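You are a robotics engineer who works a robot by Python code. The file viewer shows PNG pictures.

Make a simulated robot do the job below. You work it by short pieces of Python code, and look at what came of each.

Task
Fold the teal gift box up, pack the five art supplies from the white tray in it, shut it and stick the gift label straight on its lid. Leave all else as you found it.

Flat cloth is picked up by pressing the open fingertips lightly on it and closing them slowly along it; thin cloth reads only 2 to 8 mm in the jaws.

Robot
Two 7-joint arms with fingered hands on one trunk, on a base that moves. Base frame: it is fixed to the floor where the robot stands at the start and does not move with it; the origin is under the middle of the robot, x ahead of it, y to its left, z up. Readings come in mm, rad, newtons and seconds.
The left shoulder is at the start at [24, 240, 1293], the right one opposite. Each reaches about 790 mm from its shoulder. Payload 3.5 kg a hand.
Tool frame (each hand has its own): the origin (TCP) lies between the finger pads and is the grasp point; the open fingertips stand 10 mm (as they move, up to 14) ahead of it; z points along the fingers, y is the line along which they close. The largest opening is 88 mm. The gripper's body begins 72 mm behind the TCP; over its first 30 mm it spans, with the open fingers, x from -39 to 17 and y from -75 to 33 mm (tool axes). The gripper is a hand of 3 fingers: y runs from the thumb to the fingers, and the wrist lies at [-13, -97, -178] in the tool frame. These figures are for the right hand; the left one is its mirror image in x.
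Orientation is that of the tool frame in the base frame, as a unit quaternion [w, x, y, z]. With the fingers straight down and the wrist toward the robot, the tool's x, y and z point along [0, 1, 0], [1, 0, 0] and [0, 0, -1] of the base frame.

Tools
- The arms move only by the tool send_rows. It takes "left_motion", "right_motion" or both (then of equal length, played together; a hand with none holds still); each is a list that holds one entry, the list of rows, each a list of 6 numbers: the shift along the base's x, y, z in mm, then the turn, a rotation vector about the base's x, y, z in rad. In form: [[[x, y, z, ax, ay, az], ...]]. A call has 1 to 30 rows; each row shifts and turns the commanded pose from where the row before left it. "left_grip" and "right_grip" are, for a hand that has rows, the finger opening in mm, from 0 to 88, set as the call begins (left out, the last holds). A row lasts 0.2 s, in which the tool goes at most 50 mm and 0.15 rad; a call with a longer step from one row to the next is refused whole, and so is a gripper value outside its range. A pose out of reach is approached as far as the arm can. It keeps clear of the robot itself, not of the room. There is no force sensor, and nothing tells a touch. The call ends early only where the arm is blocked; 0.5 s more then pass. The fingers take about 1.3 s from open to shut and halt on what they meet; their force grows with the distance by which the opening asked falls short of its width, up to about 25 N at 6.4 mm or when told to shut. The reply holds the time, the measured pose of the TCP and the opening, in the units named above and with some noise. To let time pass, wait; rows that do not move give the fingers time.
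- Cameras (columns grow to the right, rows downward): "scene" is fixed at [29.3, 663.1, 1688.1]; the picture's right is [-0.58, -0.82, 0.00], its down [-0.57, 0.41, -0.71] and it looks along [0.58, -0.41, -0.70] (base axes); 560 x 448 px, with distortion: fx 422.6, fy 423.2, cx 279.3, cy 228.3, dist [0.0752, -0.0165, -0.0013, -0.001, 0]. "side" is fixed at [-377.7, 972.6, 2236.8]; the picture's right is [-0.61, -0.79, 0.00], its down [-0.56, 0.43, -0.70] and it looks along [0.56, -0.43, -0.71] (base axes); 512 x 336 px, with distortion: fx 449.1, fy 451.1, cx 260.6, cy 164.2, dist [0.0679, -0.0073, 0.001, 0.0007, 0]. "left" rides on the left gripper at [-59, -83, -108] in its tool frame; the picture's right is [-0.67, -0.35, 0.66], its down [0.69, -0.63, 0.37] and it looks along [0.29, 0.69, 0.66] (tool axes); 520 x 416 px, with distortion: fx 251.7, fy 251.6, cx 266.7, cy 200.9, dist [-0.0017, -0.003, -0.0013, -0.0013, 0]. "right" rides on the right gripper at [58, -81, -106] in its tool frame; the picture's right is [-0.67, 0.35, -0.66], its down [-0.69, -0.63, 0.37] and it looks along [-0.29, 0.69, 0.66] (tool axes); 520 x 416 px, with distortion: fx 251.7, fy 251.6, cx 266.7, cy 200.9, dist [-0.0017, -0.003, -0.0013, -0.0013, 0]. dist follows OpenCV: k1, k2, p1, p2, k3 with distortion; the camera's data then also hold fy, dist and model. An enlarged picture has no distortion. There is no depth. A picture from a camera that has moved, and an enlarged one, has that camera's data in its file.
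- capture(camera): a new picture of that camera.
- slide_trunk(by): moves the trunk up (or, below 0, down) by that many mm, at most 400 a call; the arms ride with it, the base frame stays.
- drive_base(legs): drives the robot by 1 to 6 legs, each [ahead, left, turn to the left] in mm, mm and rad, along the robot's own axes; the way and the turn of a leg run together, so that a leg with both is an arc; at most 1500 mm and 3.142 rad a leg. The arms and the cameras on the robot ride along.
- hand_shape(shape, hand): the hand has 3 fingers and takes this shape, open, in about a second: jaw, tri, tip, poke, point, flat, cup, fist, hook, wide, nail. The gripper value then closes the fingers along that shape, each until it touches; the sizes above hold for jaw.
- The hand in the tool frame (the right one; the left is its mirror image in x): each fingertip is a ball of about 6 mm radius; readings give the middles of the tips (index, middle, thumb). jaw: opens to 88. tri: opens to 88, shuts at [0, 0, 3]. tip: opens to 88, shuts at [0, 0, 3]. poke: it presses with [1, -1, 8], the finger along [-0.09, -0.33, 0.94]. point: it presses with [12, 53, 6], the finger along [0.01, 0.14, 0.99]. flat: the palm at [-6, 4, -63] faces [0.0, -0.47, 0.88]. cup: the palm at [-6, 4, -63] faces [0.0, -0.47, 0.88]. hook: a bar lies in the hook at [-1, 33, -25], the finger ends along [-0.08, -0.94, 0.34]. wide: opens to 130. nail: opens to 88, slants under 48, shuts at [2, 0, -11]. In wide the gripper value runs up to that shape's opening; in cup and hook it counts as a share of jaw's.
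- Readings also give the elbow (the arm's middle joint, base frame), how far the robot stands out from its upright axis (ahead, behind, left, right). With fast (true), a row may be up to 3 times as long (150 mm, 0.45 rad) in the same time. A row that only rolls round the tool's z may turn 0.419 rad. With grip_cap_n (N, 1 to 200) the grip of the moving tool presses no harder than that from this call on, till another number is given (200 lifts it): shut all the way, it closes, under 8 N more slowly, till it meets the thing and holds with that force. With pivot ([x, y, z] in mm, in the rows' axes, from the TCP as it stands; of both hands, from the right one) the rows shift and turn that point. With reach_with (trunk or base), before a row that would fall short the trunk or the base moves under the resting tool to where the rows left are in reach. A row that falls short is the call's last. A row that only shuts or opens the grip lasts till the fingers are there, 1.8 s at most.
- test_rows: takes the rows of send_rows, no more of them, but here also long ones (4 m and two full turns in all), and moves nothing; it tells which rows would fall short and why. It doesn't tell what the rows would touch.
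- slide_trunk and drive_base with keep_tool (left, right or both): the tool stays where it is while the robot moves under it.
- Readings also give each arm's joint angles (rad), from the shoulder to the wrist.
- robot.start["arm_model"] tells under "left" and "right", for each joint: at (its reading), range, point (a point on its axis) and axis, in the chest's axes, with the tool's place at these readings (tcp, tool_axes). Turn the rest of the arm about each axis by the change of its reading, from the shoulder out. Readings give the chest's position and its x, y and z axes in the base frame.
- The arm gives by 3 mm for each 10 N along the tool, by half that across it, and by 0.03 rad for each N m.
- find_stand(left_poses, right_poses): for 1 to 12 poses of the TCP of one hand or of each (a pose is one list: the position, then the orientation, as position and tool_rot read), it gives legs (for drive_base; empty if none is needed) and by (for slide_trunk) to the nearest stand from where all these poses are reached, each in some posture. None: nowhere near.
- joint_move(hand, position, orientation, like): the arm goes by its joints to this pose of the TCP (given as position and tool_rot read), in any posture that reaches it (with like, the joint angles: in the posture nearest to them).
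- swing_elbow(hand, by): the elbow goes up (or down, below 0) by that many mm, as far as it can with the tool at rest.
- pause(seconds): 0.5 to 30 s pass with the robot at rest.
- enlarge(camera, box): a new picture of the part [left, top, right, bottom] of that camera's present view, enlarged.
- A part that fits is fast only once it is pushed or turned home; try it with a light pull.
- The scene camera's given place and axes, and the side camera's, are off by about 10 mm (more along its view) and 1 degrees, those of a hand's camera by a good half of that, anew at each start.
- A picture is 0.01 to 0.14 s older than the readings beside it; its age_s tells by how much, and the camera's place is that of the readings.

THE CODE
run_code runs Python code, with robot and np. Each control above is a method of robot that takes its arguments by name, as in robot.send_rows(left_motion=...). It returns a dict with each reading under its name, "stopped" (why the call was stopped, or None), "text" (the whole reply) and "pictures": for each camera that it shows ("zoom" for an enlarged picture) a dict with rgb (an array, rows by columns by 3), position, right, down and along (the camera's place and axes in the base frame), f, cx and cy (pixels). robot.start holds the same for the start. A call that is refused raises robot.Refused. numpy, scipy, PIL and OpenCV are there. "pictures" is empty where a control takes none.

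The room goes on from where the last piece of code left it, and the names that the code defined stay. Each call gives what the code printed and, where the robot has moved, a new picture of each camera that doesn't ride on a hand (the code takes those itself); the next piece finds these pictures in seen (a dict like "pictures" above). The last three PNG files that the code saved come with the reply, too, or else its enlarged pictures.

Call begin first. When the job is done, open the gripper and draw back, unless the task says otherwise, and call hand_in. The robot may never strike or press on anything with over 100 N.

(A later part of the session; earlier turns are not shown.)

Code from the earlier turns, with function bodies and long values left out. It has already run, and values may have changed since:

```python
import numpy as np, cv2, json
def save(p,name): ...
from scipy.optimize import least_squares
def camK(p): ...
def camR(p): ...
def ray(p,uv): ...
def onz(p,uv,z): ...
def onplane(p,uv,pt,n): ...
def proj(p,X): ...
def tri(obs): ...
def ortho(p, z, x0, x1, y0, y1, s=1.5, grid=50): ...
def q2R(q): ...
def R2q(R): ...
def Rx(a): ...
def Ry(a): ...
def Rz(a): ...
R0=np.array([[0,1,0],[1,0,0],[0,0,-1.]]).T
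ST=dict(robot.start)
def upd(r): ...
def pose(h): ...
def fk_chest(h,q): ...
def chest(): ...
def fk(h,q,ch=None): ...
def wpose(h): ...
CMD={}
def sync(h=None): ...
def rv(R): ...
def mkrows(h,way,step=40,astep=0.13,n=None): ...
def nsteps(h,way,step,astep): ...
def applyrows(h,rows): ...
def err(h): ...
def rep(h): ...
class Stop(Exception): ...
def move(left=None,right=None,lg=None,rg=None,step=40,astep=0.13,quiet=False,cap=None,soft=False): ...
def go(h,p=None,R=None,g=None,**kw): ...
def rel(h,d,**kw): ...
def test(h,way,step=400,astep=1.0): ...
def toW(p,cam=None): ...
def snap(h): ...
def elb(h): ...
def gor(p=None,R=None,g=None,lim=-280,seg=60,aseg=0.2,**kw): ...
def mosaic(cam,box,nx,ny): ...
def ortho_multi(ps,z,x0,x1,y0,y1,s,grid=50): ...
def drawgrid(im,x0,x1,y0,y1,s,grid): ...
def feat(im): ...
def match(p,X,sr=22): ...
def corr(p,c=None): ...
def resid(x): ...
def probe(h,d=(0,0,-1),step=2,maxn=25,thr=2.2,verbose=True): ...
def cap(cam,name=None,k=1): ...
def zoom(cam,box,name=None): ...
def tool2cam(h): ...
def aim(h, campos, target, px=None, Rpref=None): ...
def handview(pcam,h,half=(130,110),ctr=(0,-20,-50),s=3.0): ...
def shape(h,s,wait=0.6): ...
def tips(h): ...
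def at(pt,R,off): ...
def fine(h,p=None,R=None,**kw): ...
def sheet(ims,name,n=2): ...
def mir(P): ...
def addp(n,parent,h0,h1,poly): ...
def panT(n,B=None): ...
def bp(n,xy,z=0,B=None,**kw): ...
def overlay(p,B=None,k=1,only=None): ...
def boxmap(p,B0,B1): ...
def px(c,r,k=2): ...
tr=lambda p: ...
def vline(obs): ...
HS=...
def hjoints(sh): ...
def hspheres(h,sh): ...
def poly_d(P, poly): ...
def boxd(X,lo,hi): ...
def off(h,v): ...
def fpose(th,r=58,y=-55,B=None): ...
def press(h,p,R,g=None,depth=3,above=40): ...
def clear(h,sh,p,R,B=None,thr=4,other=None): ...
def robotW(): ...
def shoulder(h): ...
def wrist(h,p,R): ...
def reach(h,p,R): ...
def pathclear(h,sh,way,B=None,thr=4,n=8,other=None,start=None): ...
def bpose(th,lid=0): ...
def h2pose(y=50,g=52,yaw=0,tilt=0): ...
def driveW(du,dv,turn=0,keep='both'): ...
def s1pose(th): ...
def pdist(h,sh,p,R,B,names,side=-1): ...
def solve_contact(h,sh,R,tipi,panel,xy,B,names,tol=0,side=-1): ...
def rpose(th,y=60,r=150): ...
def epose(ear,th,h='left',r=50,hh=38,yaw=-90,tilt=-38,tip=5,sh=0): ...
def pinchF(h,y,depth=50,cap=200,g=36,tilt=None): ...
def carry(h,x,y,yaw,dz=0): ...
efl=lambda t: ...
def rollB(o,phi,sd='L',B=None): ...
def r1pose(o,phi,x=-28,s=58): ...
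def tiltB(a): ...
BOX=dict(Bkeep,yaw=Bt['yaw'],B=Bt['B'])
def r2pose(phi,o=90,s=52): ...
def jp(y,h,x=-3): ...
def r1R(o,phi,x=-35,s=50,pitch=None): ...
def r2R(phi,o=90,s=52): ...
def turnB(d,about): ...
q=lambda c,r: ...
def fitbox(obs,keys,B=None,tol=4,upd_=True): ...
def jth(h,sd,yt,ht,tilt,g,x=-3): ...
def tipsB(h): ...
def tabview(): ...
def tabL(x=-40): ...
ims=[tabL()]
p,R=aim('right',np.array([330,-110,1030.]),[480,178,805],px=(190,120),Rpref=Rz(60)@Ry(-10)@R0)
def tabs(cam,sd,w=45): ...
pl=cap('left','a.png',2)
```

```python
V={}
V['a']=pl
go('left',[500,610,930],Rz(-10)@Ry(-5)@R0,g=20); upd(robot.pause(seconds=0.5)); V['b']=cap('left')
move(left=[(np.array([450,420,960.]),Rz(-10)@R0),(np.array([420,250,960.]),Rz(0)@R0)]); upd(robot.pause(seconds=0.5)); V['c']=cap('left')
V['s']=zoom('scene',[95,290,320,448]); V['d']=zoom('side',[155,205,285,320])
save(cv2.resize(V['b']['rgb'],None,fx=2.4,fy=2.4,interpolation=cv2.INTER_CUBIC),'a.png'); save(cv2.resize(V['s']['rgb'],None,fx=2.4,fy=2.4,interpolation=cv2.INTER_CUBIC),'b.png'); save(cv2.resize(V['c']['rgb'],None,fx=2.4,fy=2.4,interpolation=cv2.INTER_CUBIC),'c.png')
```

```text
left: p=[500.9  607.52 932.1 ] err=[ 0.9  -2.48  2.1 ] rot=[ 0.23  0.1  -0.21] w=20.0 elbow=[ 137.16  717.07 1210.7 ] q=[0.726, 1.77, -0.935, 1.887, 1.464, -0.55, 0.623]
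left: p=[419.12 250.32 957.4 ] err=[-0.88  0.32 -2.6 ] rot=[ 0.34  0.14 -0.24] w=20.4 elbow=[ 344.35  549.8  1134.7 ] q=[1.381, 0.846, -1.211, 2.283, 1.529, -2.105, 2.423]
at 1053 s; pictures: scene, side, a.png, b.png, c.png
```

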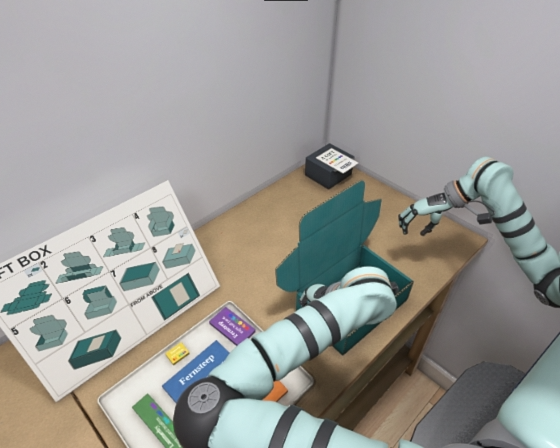

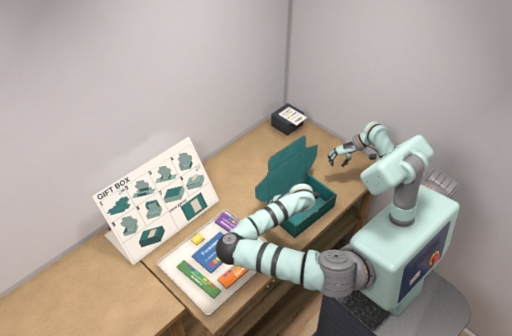

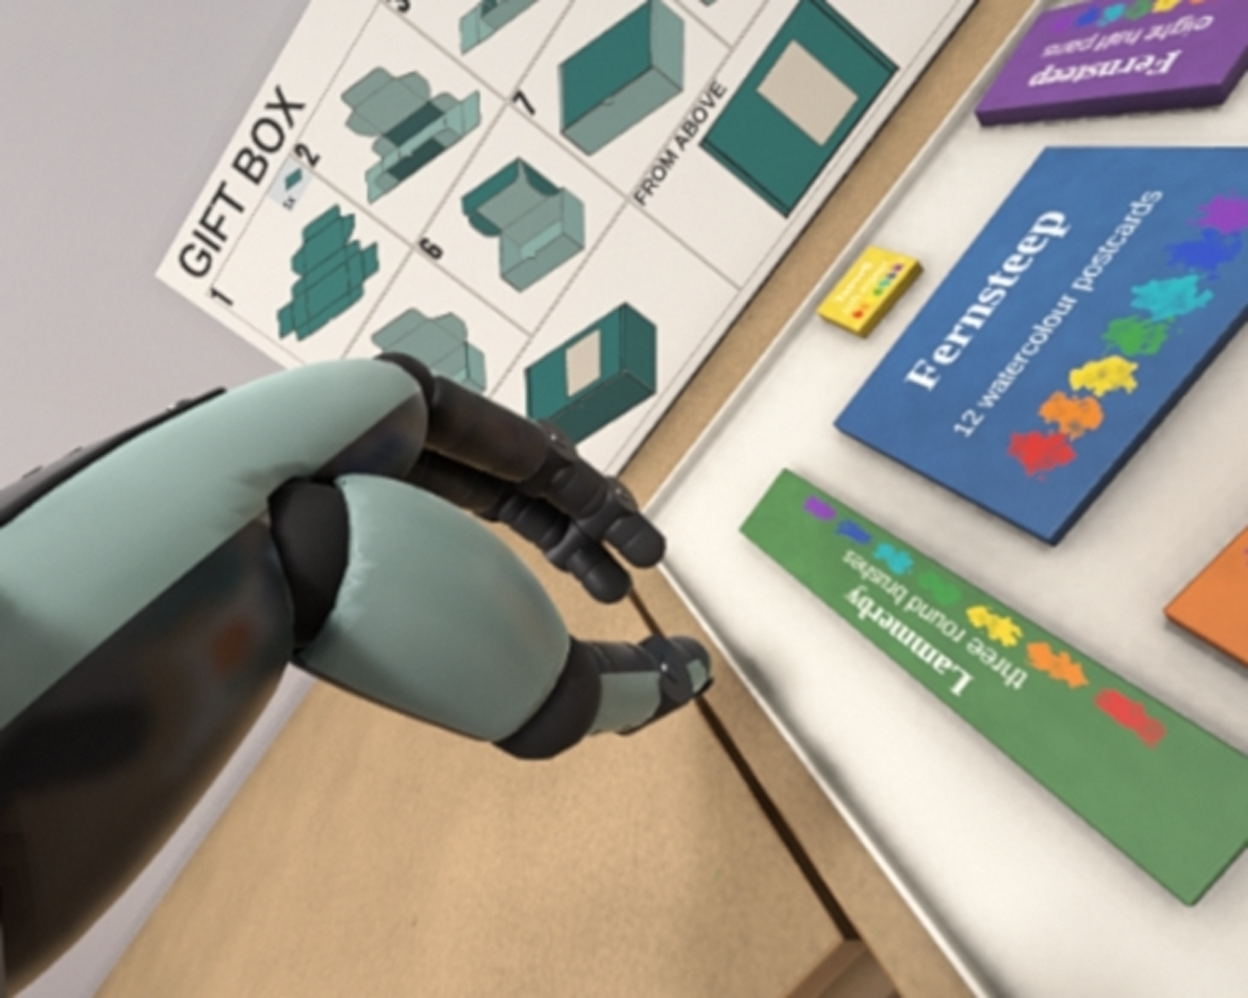

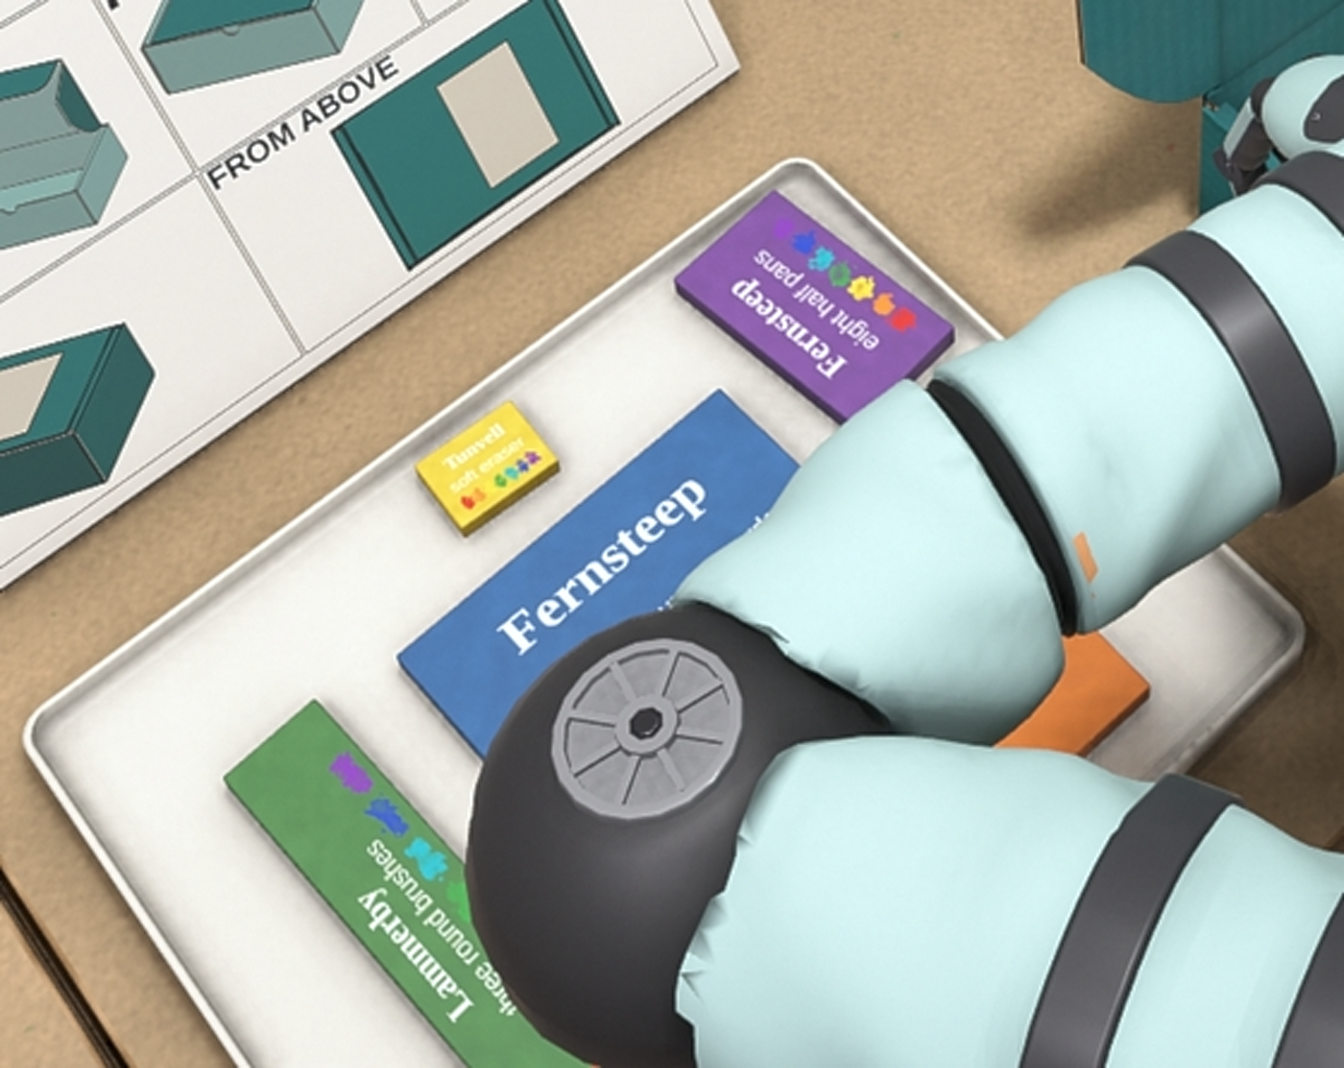

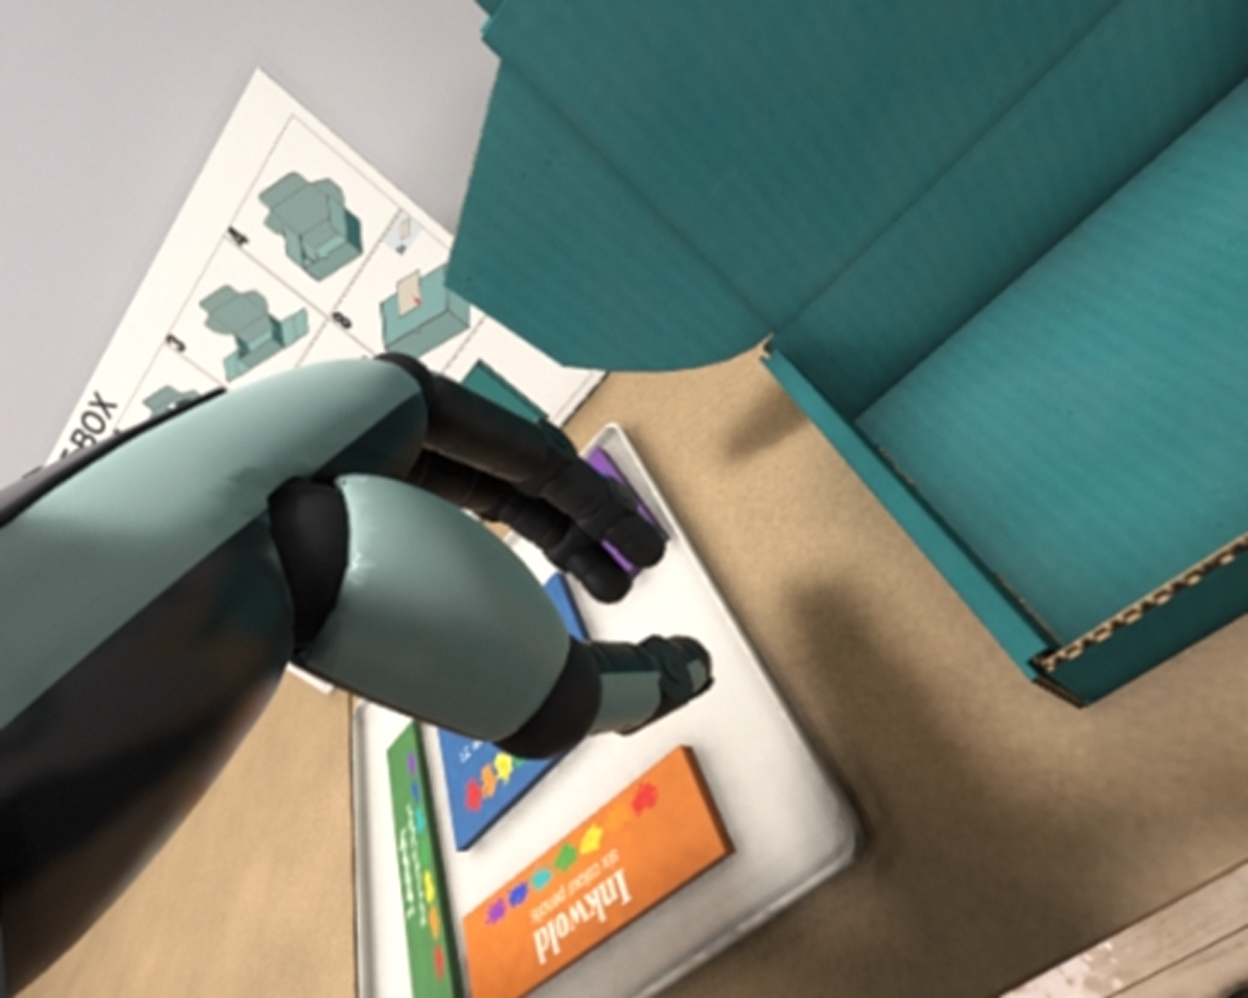

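```python
K={'a':2,'b':2.4,'s':2.4,'c':2.4}
OB={'orange':[('a',1,-1,1,756,511),('a',-1,-1,1,866,553),('b',1,1,1,1165,611),('s',-1,-1,1,1150,690),('c',1,-1,1,682,745),('c',-1,-1,1,727,852),('c',1,-1,0,691,747),('c',-1,-1,0,735,852)],
'blue':[('a',1,-1,1,534,484),('a',-1,-1,1,656,537),('a',-1,1,1,555,802),('a',1,1,1,450,689),('b',1,-1,1,1046,147),('b',1,1,1,835,424),('b',-1,1,1,1053,538),('b',-1,1,0,1055,546),('s',1,-1,1,720,389),('s',1,1,1,398,656),('c',-1,1,1,457,847)],
'purple':[('a',-1,-1,1,624,387),('a',-1,1,1,603,466),('b',1,1,1,975,109),('b',1,1,0,980,125),('b',-1,1,1,1218,87),('b',-1,1,0,1220,107),('s',1,-1,1,776,191),('s',1,1,1,675,280),('s',-1,-1,1,953,325),('s',-1,-1,0,953,341)],
'green':[('a',1,-1,1,428,723),('a',1,1,1,405,777),('b',1,-1,1,785,468),('b',1,1,1,739,529),('b',-1,1,1,1192,902),('s',1,-1,1,316,700),('s',1,1,1,224,776),('c',1,1,1,388,748)],
'yellow':[('b',1,-1,1,872,246),('b',1,1,1,817,310),('b',-1,1,1,862,329),('b',-1,-1,1,916,259),('b',-1,1,0,865,338),('b',-1,-1,0,921,269),('s',1,-1,1,511,401),('s',1,1,1,416,463),('s',-1,1,1,462,522),('s',-1,-1,1,558,455),('s',-1,1,0,464,537),('s',-1,-1,0,559,468)]}
IT={'orange':[431,440,-1,50,181,813,803],'blue':[547,457,2,104,148,812,803],'purple':[605,336,5,100,56,816,803],'green':[510,574,3,185,38,812,803],'yellow':[638,466,0,34,42,813,803]}
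def cor(q,su,sv,top): return np.array([q[0],q[1],0])+Rz(q[2])@np.array([su*q[3]/2,sv*q[4]/2,q[5] if top else q[6]])
for n,ob in OB.items():
    f=lambda q:np.r_[np.concatenate([proj(V[v],cor(q,su,sv,t))-np.array(px(c,r,K[v])) for v,su,sv,t,c,r in ob]),0.01*(q[6]-803)]
    s=least_squares(f,IT[n]); IT[n]=s.x; print(n,s.x.round(1),'t',round(s.x[5]-s.x[6],1),'rms',np.sqrt((s.fun**2).mean()).round(2),abs(s.fun).max().round(1))
# tray rim corners
for nm,o in(('FR',[('a',(979,452)),('c',(858,835)),('s',(1303,628))]),('BR',[('a',(528,355)),('c',(612,424)),('s',(792,158))])):
    print(nm,tri([(V[v],np.array(px(*uv,K[v]))) for v,uv in o]))
save(ortho_multi([V['b'],V['s']],815,370,700,270,660,2.5,50),'a.png')
```

```text
orange [432.4 438.7  -1.4  48.6 180.5 813.8 809.4] t 4.5 rms 0.78 1.8
blue [549.  455.7   2.2 103.3 146.  812.6 806. ] t 6.6 rms 0.89 2.9
purple [609.4 333.7   5.4  99.1  54.7 810.2 801.3] t 8.9 rms 0.77 2.4
green [510.6 571.8   4.1 188.4  36.6 812.3 803. ] t 9.3 rms 0.65 1.6
yellow [641.7 464.9  -2.6  32.1  40.8 810.6 802.6] t 8.0 rms 0.64 2.0
FR (array([384.14, 294.48, 811.02]), [array([-2.2, -0.5]), array([0.9, 1.6]), array([ 0.1, -0.1])])
BR (array([666.62, 296.31, 813.61]), [array([-0.5,  0.8]), array([ 0.3, -0.1]), array([ 1.1, -0.6])])
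at 1053 s; pictures: a.png
```

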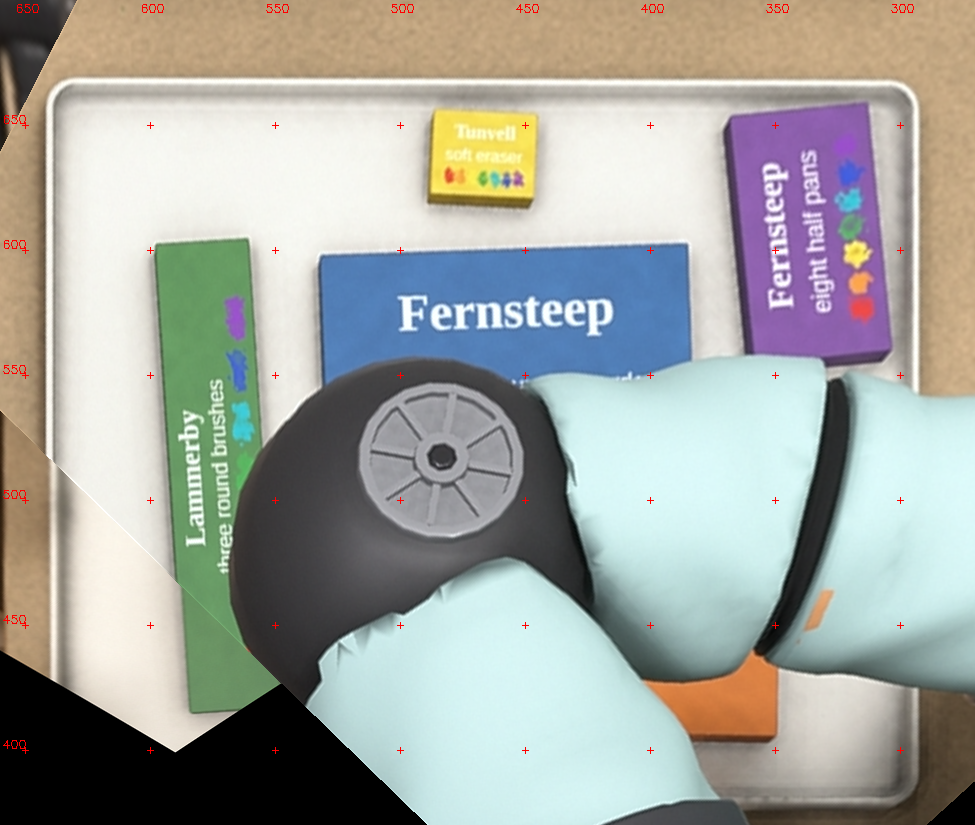

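```python
for k in('jaw40','jaw88','wide'): print(k,HS[k])
def wj(g): 
    t=(g-88)/(130-88); return (np.array(HS['jaw88'],float)*(1-t)+np.array(HS['wide'],float)*t).tolist()
HS['w104']=wj(102); HS['w112']=wj(110)
R=Rz(BOX['yaw'])@R0
for sh in('w104','w112'):
  for hh in(0,10,20,30):
    J=hjoints(sh); zt=max(J[2][2],J[5][2],J[8][2])
    p=bp('base',(0,0))+[0,0,hh+6+zt]
    print(sh,hh,p.round(0),clear('left',sh,p,R,thr=8))
z=zoom('scene',[270,170,460,360]); save(overlay(z,k=2),'c.png')
```

```text
jaw40 [(0, -34, -42), (0, -34, -14), (0, -26, 3), (5, 32, -30), (5, 29, -8), (5, 25, 3), (-9, 44, -30), (-9, 35, -8), (-9, 26, 3)]
jaw88 [(0, -39, -44), (0, -48, -16), (0, -50, 1), (5, 36, -29), (5, 44, -9), (5, 49, 2), (-9, 52, -34), (-9, 52, -11), (-9, 50, 3)]
wide [(0, -37, -42), (0, -56, -22), (1, -70.6, -13.7), (5, 56, -45), (5, 67, -25), (5, 70, -11.6), (-9, 61, -48), (-9, 70, -26), (-9.5, 69.7, -10.3)]
w104 0 [450.  81. 808.] {'thTip-base': 2.5, 'ixTip-base': 1.1, 'mdTip-base': 0.0, 'thTip-table': 5.5, 'ixTip-table': 4.1, 'mdTip-table': 3.0}
w104 10 [450.  81. 818.] {}
w104 20 [450.  81. 828.] {}
w104 30 [450.  81. 838.] {}
w112 0 [450.  81. 805.] {'thTip-base': 2.7, 'ixTip-base': 1.2, 'mdTip-base': 0.0, 'thTip-table': 5.7, 'ixTip-table': 4.2, 'mdTip-table': 3.0}
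w112 10 [450.  81. 815.] {}
w112 20 [450.  81. 825.] {}
w112 30 [450.  81. 835.] {}
at 1053 s; pictures: c.png
```

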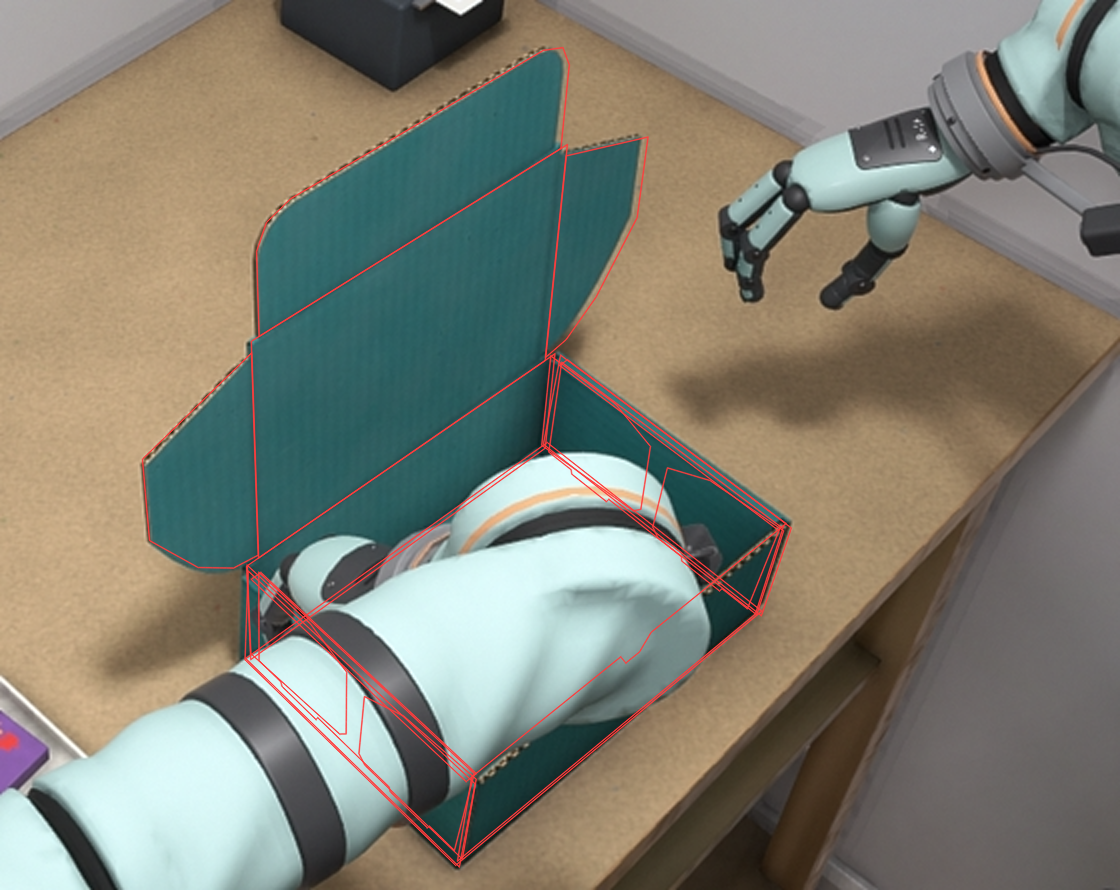

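```python
q=IT['blue']; Rg=Rz(q[2])@R0
move(left=[(np.array([450,400,950.]),Rz(0)@R0),(np.array([q[0],q[1],880.]),Rg)])
shape('left','wide')
for g in(100,108,118):
    go('left',g=g,quiet=True); upd(robot.pause(seconds=0.6)); print(g,ST['left_gripper_width'],ST['left_fingertips'])
Rb=Rz(BOX['yaw'])@R0; pb=bp('base',(0,0))
print(test('left',[(np.array([q[0],q[1],806]),Rg),(np.array([450,400,930.]),Rg),(pb+[0,0,125],Rb),(pb+[0,0,5],Rb)])[:600])
fine('left'); pl=cap('left')
def ovit(p,k=2,names=None):
    im=np.ascontiguousarray(cv2.resize(p['rgb'],None,fx=k,fy=k,interpolation=cv2.INTER_CUBIC))
    for n,q in IT.items():
        if names and n not in names: continue
        X=np.array([cor(q,a,b,1) for a,b in((1,1),(1,-1),(-1,-1),(-1,1))]); uv=proj(p,X)
        if abs(uv).max()<4000: cv2.polylines(im,[np.round(((uv+.5)*k-.5)*16).astype(np.int32)],True,(255,0,255),1,cv2.LINE_AA,4)
    return im
save(ovit(pl),'a.png')
```

```text
left: p=[552.22 456.54 879.6 ] err=[ 3.18  0.86 -0.4 ] rot=[0.1  0.24 0.12] w=20.4 elbow=[ 247.74  664.12 1109.6 ] q=[0.963, 1.22, -1.004, 1.847, 1.134, -1.253, 1.452]
100 99.9 [[-4.5, 55.0, -1.5], [8.5, 55.6, 0.0], [0.0, -55.2, -1.8]]
108 108.9 [[-4.6, 58.7, -4.4], [9.5, 60.4, -3.0], [-0.1, -59.7, -4.3]]
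118 118.3 [[-5.9, 64.0, -7.0], [9.0, 65.1, -6.2], [-0.2, -65.4, -7.5]]
every row is in reach
left fingertips at the last pose, as now bent (base frame): [[496.0, 150.0, 815.0], [496.0, 164.0, 814.0], [366.0, 145.0, 816.0]]
left: p=[552.32 456.52 879.6 ] err=[ 3.27  0.84 -0.4 ] rot=[0.1  0.24 0.12] w=118.3 elbow=[ 247.74  664.12 1109.6 ] q=[0.963, 1.22, -1.004, 1.847, 1.134, -1.253, 1.452]
at 1063 s; pictures: scene, side, a.png
```

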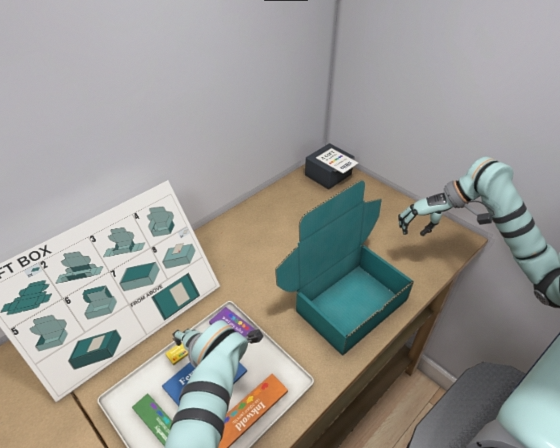

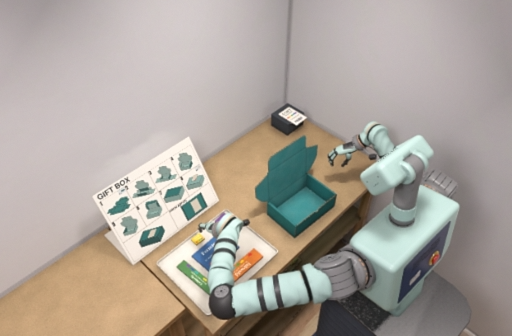

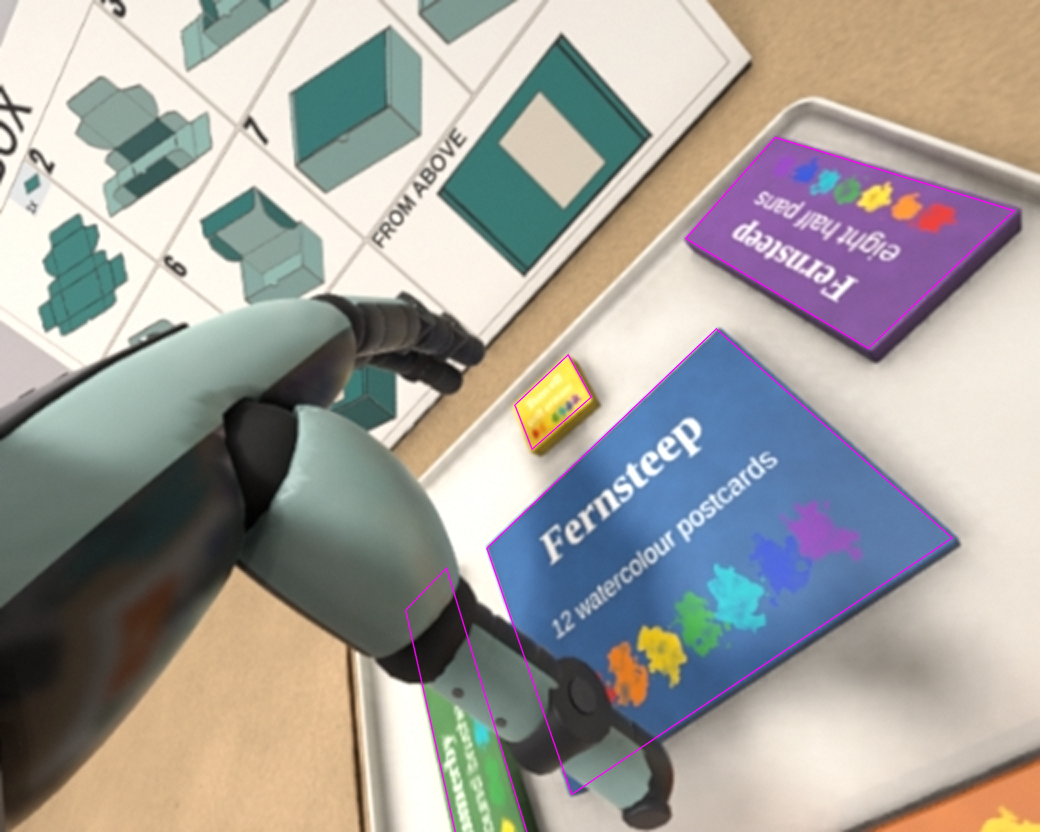

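```python
def servo(h,p,R,g=None,n=2,tol=0.8):
    # iterate on the measured pose
    p=np.array(p,float); go(h,p,R,g=g,quiet=True,step=25); 
    for i in range(n):
        upd(robot.pause(seconds=0.5)); e=wpose(h)[0]-p
        if np.abs(e).max()<tol: break
        go(h,CMD[h][0]-e,R,quiet=True)
    upd(robot.pause(seconds=0.5)); print('servo',h,wpose(h)[0].round(1),(wpose(h)[0]-p).round(1))
servo('left',[q[0],q[1],822],Rg,g=115); print(tips('left').round(1).tolist())
e0=err('left')[0][2]
for i in range(12):
    rel('left',[0,0,-2],quiet=True); e=err('left')[0]; print((e[2]-e0).round(1),tips('left').round(1).tolist())
    if e[2]-e0>2.2 and i>4: break
pl=cap('left'); save(ovit(pl),'a.png')
```

```text
servo left [547.7 454.9 818.7] [-1.3 -0.8 -3.3]
[[611.1, 452.4, 826.5], [611.1, 466.4, 823.6], [483.7, 453.0, 825.7]]
1.8 [[612.7, 453.6, 826.3], [612.7, 467.6, 823.4], [485.3, 454.2, 825.5]]
2.0 [[613.0, 454.6, 824.5], [613.0, 468.6, 821.6], [485.5, 455.1, 823.7]]
1.9 [[613.1, 453.8, 822.4], [613.1, 467.9, 819.5], [485.6, 454.4, 821.6]]
1.3 [[612.1, 453.0, 819.8], [612.1, 467.0, 816.9], [484.7, 453.5, 819.0]]
1.6 [[611.3, 452.0, 818.1], [611.4, 466.0, 815.2], [483.9, 452.6, 817.3]]
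2.1 [[611.9, 452.9, 816.6], [611.9, 466.9, 813.7], [484.5, 453.5, 815.8]]
2.3 [[611.2, 452.4, 814.8], [611.2, 466.4, 811.9], [483.8, 453.0, 814.0]]
at 1071 s; pictures: scene, side, a.png
```

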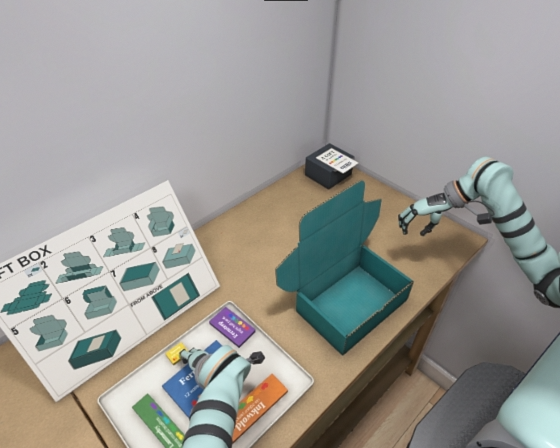

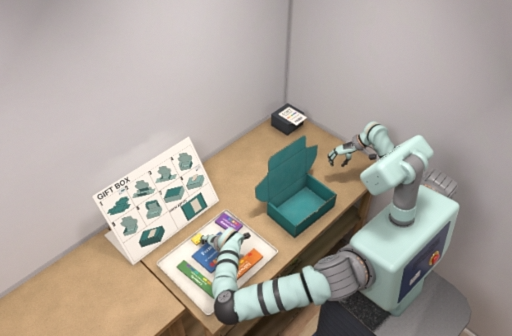

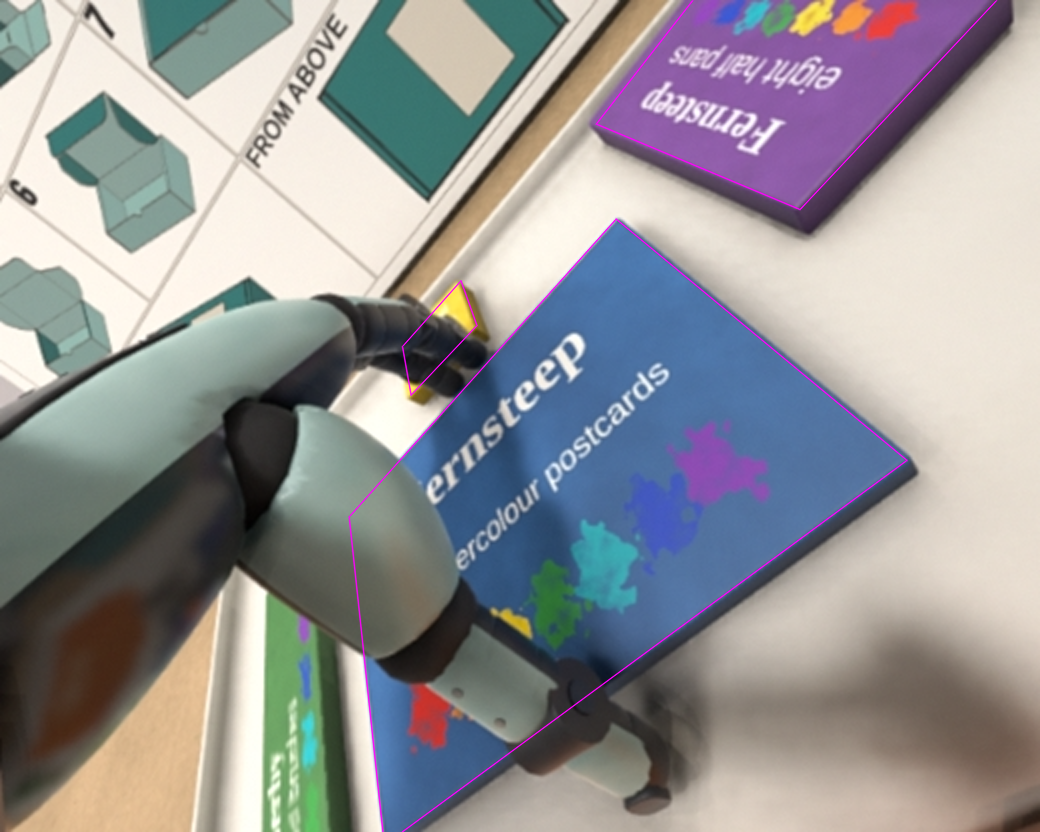

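```python
def touchdown(h,step=1.5,maxn=14,lag=2.0,verbose=True):
    z0=wpose(h)[0][2]; c0=CMD[h][0][2]; log=[]
    for i in range(maxn):
        rel(h,[0,0,-step],quiet=True); t=tips(h); d=(wpose(h)[0][2]-z0)-(CMD[h][0][2]-c0)
        log.append((round(float(d),1),t[:,2].round(1).tolist()))
        if d>lag: break
    if verbose: print(*log,sep='\n')
touchdown('left')
print(tips('left').round(1).tolist(), ST['left_fingertips'])
zz=zoom('left',[250,300,390,412]); z2=zoom('left',[180,130,280,210]); sheet([cv2.resize(zz['rgb'],None,fx=1.6,fy=1.6),cv2.resize(z2['rgb'],None,fx=1.6,fy=1.6)],'a.png')
```

```text
(-1.0, [812.3, 809.4, 811.5])
(1.1, [812.9, 810.0, 812.1])
(1.4, [811.9, 810.5, 810.7])
(2.8, [812.2, 809.8, 810.2])
[[612.4, 451.0, 812.2], [612.7, 464.1, 809.8], [484.9, 452.0, 810.2]] [[-5.2, 63.3, -7.3], [7.8, 64.1, -4.9], [0.8, -64.0, -7.5]]
at 1073 s; pictures: scene, side, a.png
```

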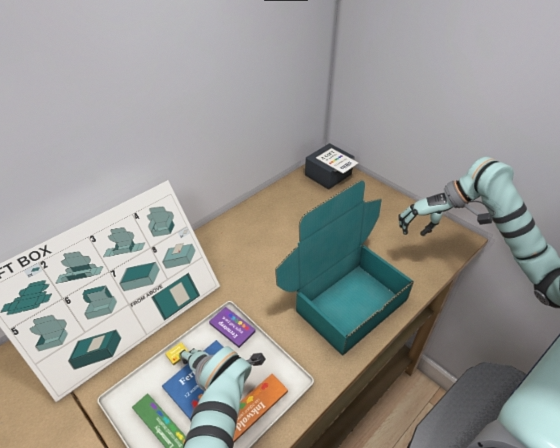

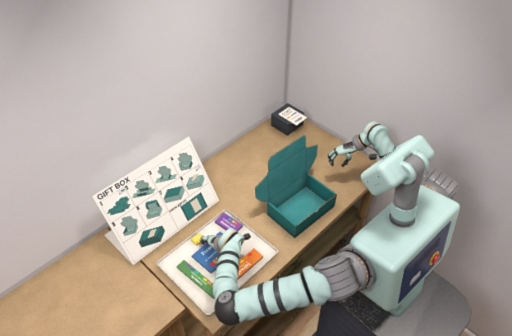

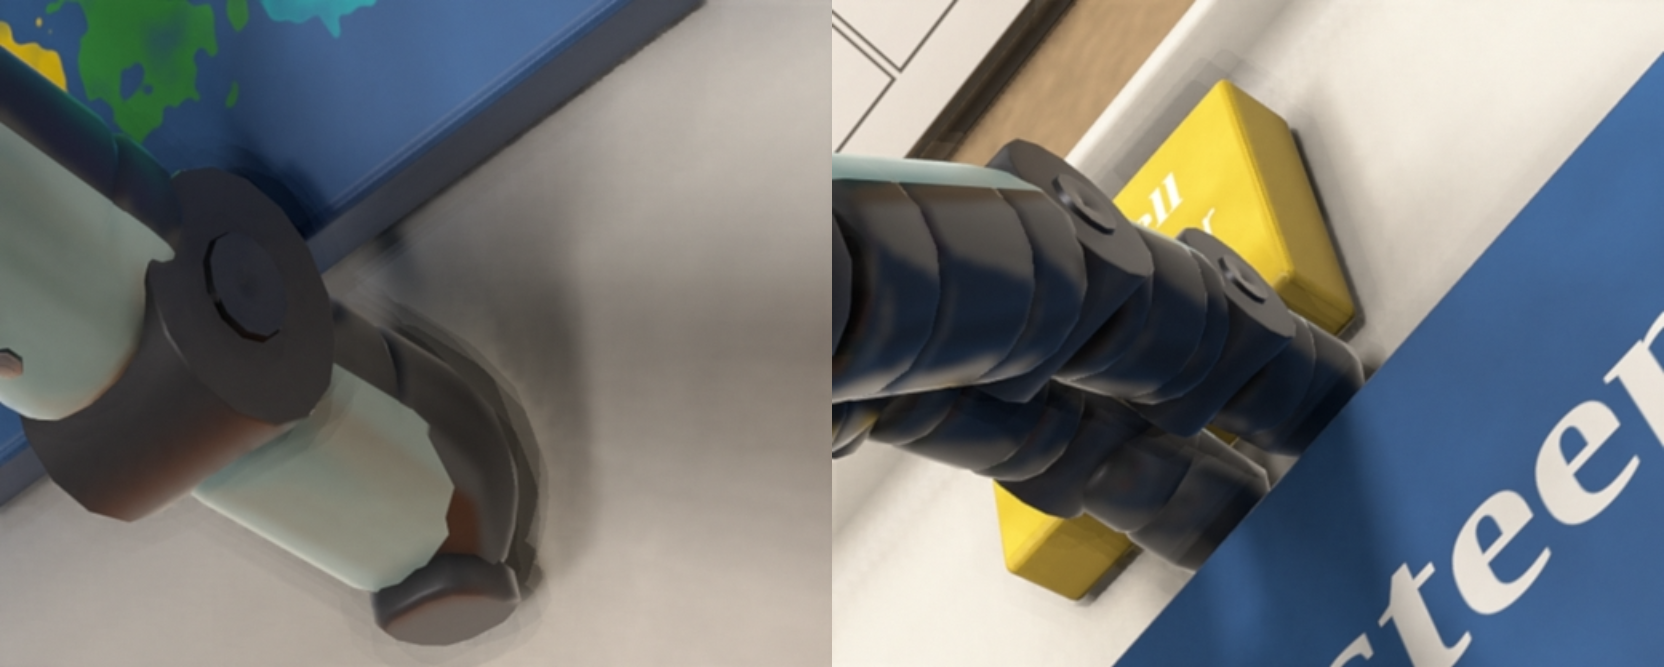

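```python
rel('left',[0,0,1.5],quiet=True)
go('left',g=90,cap=10,quiet=True); upd(robot.pause(seconds=0.5)); print(ST['left_gripper_width'],tips('left').round(1).tolist(),err('left')[0])
pa=cap('left'); GP=wpose('left')
rel('left',[0,0,24],step=4); upd(robot.pause(seconds=0.5)); print(ST['left_gripper_width'],tips('left').round(1).tolist())
pb_=cap('left'); sheet([cv2.resize(i['rgb'],None,fx=1.8,fy=1.8) for i in(pa,pb_)],'a.png')
```

```text
101.2 [[605.4, 451.0, 809.0], [608.1, 465.6, 809.7], [489.2, 452.0, 809.8]] [-0.91 -1.94  5.2 ]
left: p=[549.07 455.82 823.8 ] err=[-1.14 -0.19 -1.9 ] rot=[ 0.07 -0.25  0.03] w=87.0 elbow=[ 247.89  654.18 1075.3 ] q=[0.866, 1.14, -1.018, 1.782, 0.967, -1.169, 1.461]
88.2 [[596.9, 450.8, 823.9], [597.9, 465.9, 823.5], [496.6, 452.1, 824.3]]
at 1077 s; pictures: scene, side, a.png
```

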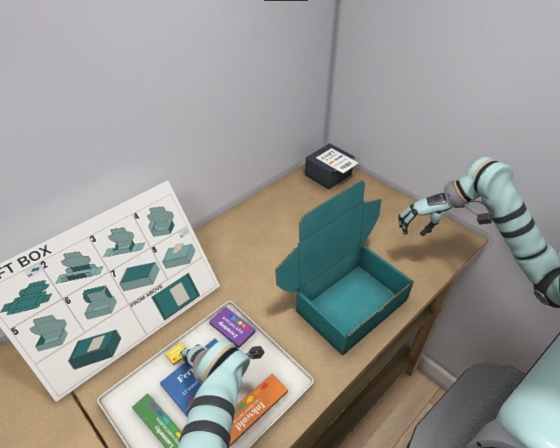

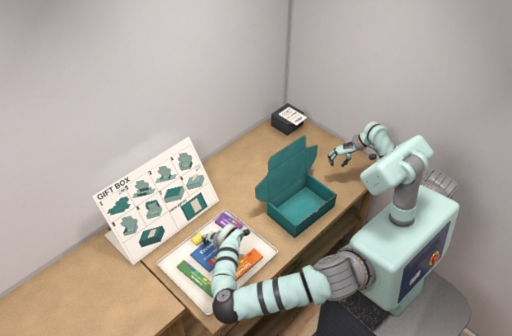

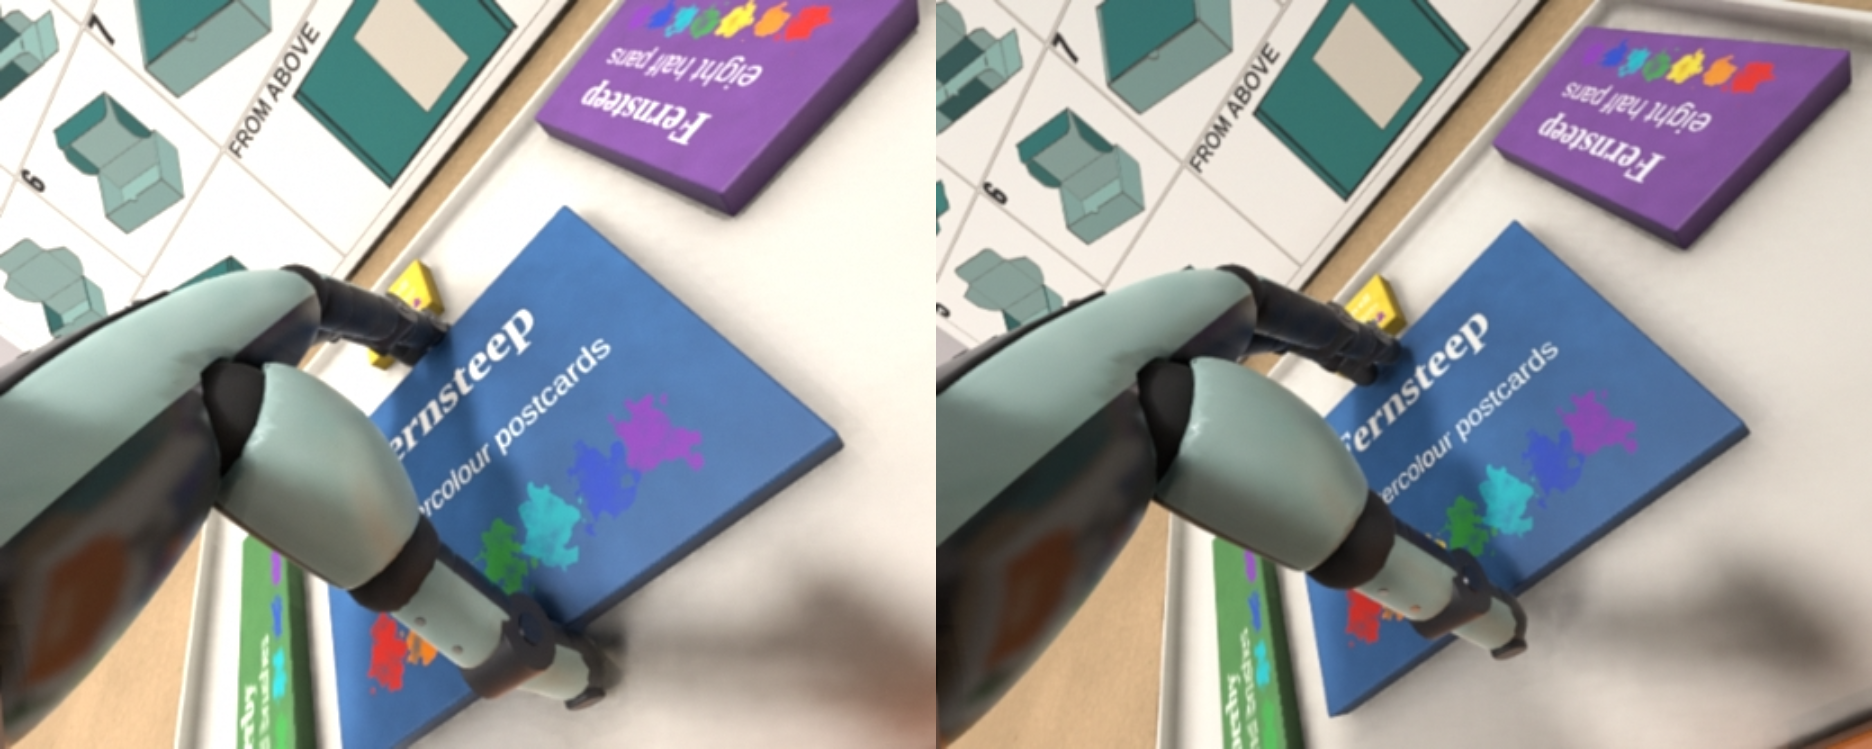

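```python
go('left',g=114,cap=200,quiet=True); upd(robot.pause(seconds=0.5))
pl=cap('left'); save(ovit(pl),'b.png')
servo('left',[q[0],q[1]-2,812],Rg); touchdown('left',lag=1.2)
rel('left',[0,0,2.5],quiet=True)
for g in(106,100,96):
    go('left',g=g,quiet=True); upd(robot.pause(seconds=0.6)); print(g,ST['left_gripper_width'],tips('left').round(1).tolist(),err('left')[0].round(1))
ims=[zoom('left',[250,300,390,412])['rgb']]
for i in range(5):
    rel('left',[0,0,2],quiet=True); print(ST['left_gripper_width'],tips('left').round(1).tolist(),err('left')[0].round(1)); ims.append(zoom('left',[250,300,390,412])['rgb'])
sheet(ims,'a.png',n=3)
```

```text
servo left [549.1 453.3 811.9] [ 0.  -0.4 -0.1]
(1.5, [818.3, 817.4, 817.0])
106 107.0 [[605.1, 451.6, 819.4], [607.7, 464.9, 819.5], [487.8, 451.1, 819.4]] [-2.7 -1.5  2.3]
100 85.0 [[594.7, 449.9, 818.5], [594.2, 463.5, 820.5], [499.4, 450.9, 817.0]] [-2.1 -2.4  5.9]
96 97.5 [[604.9, 449.5, 820.2], [605.6, 464.7, 818.5], [494.1, 452.1, 817.6]] [-0.1 -1.7  4.1]
93.6 [[603.0, 450.9, 822.5], [600.1, 464.4, 820.0], [494.0, 451.5, 820.2]] [-0.3 -1.5  5.5]
94.1 [[602.5, 451.0, 822.4], [598.3, 463.9, 819.5], [493.5, 451.7, 820.5]] [-0.7 -1.4  3.6]
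93.9 [[602.5, 450.9, 820.6], [600.5, 464.6, 817.7], [493.5, 451.4, 819.7]] [-0.8 -1.6  0.3]
94.5 [[602.4, 450.8, 823.9], [603.2, 464.9, 822.5], [494.5, 451.3, 823.3]] [-0.8 -1.7  1.7]
94.6 [[602.1, 451.1, 824.9], [602.9, 464.4, 823.5], [494.1, 451.5, 824.3]] [-1.2 -1.4  0.7]
at 1097 s; pictures: scene, side, b.png, a.png
```

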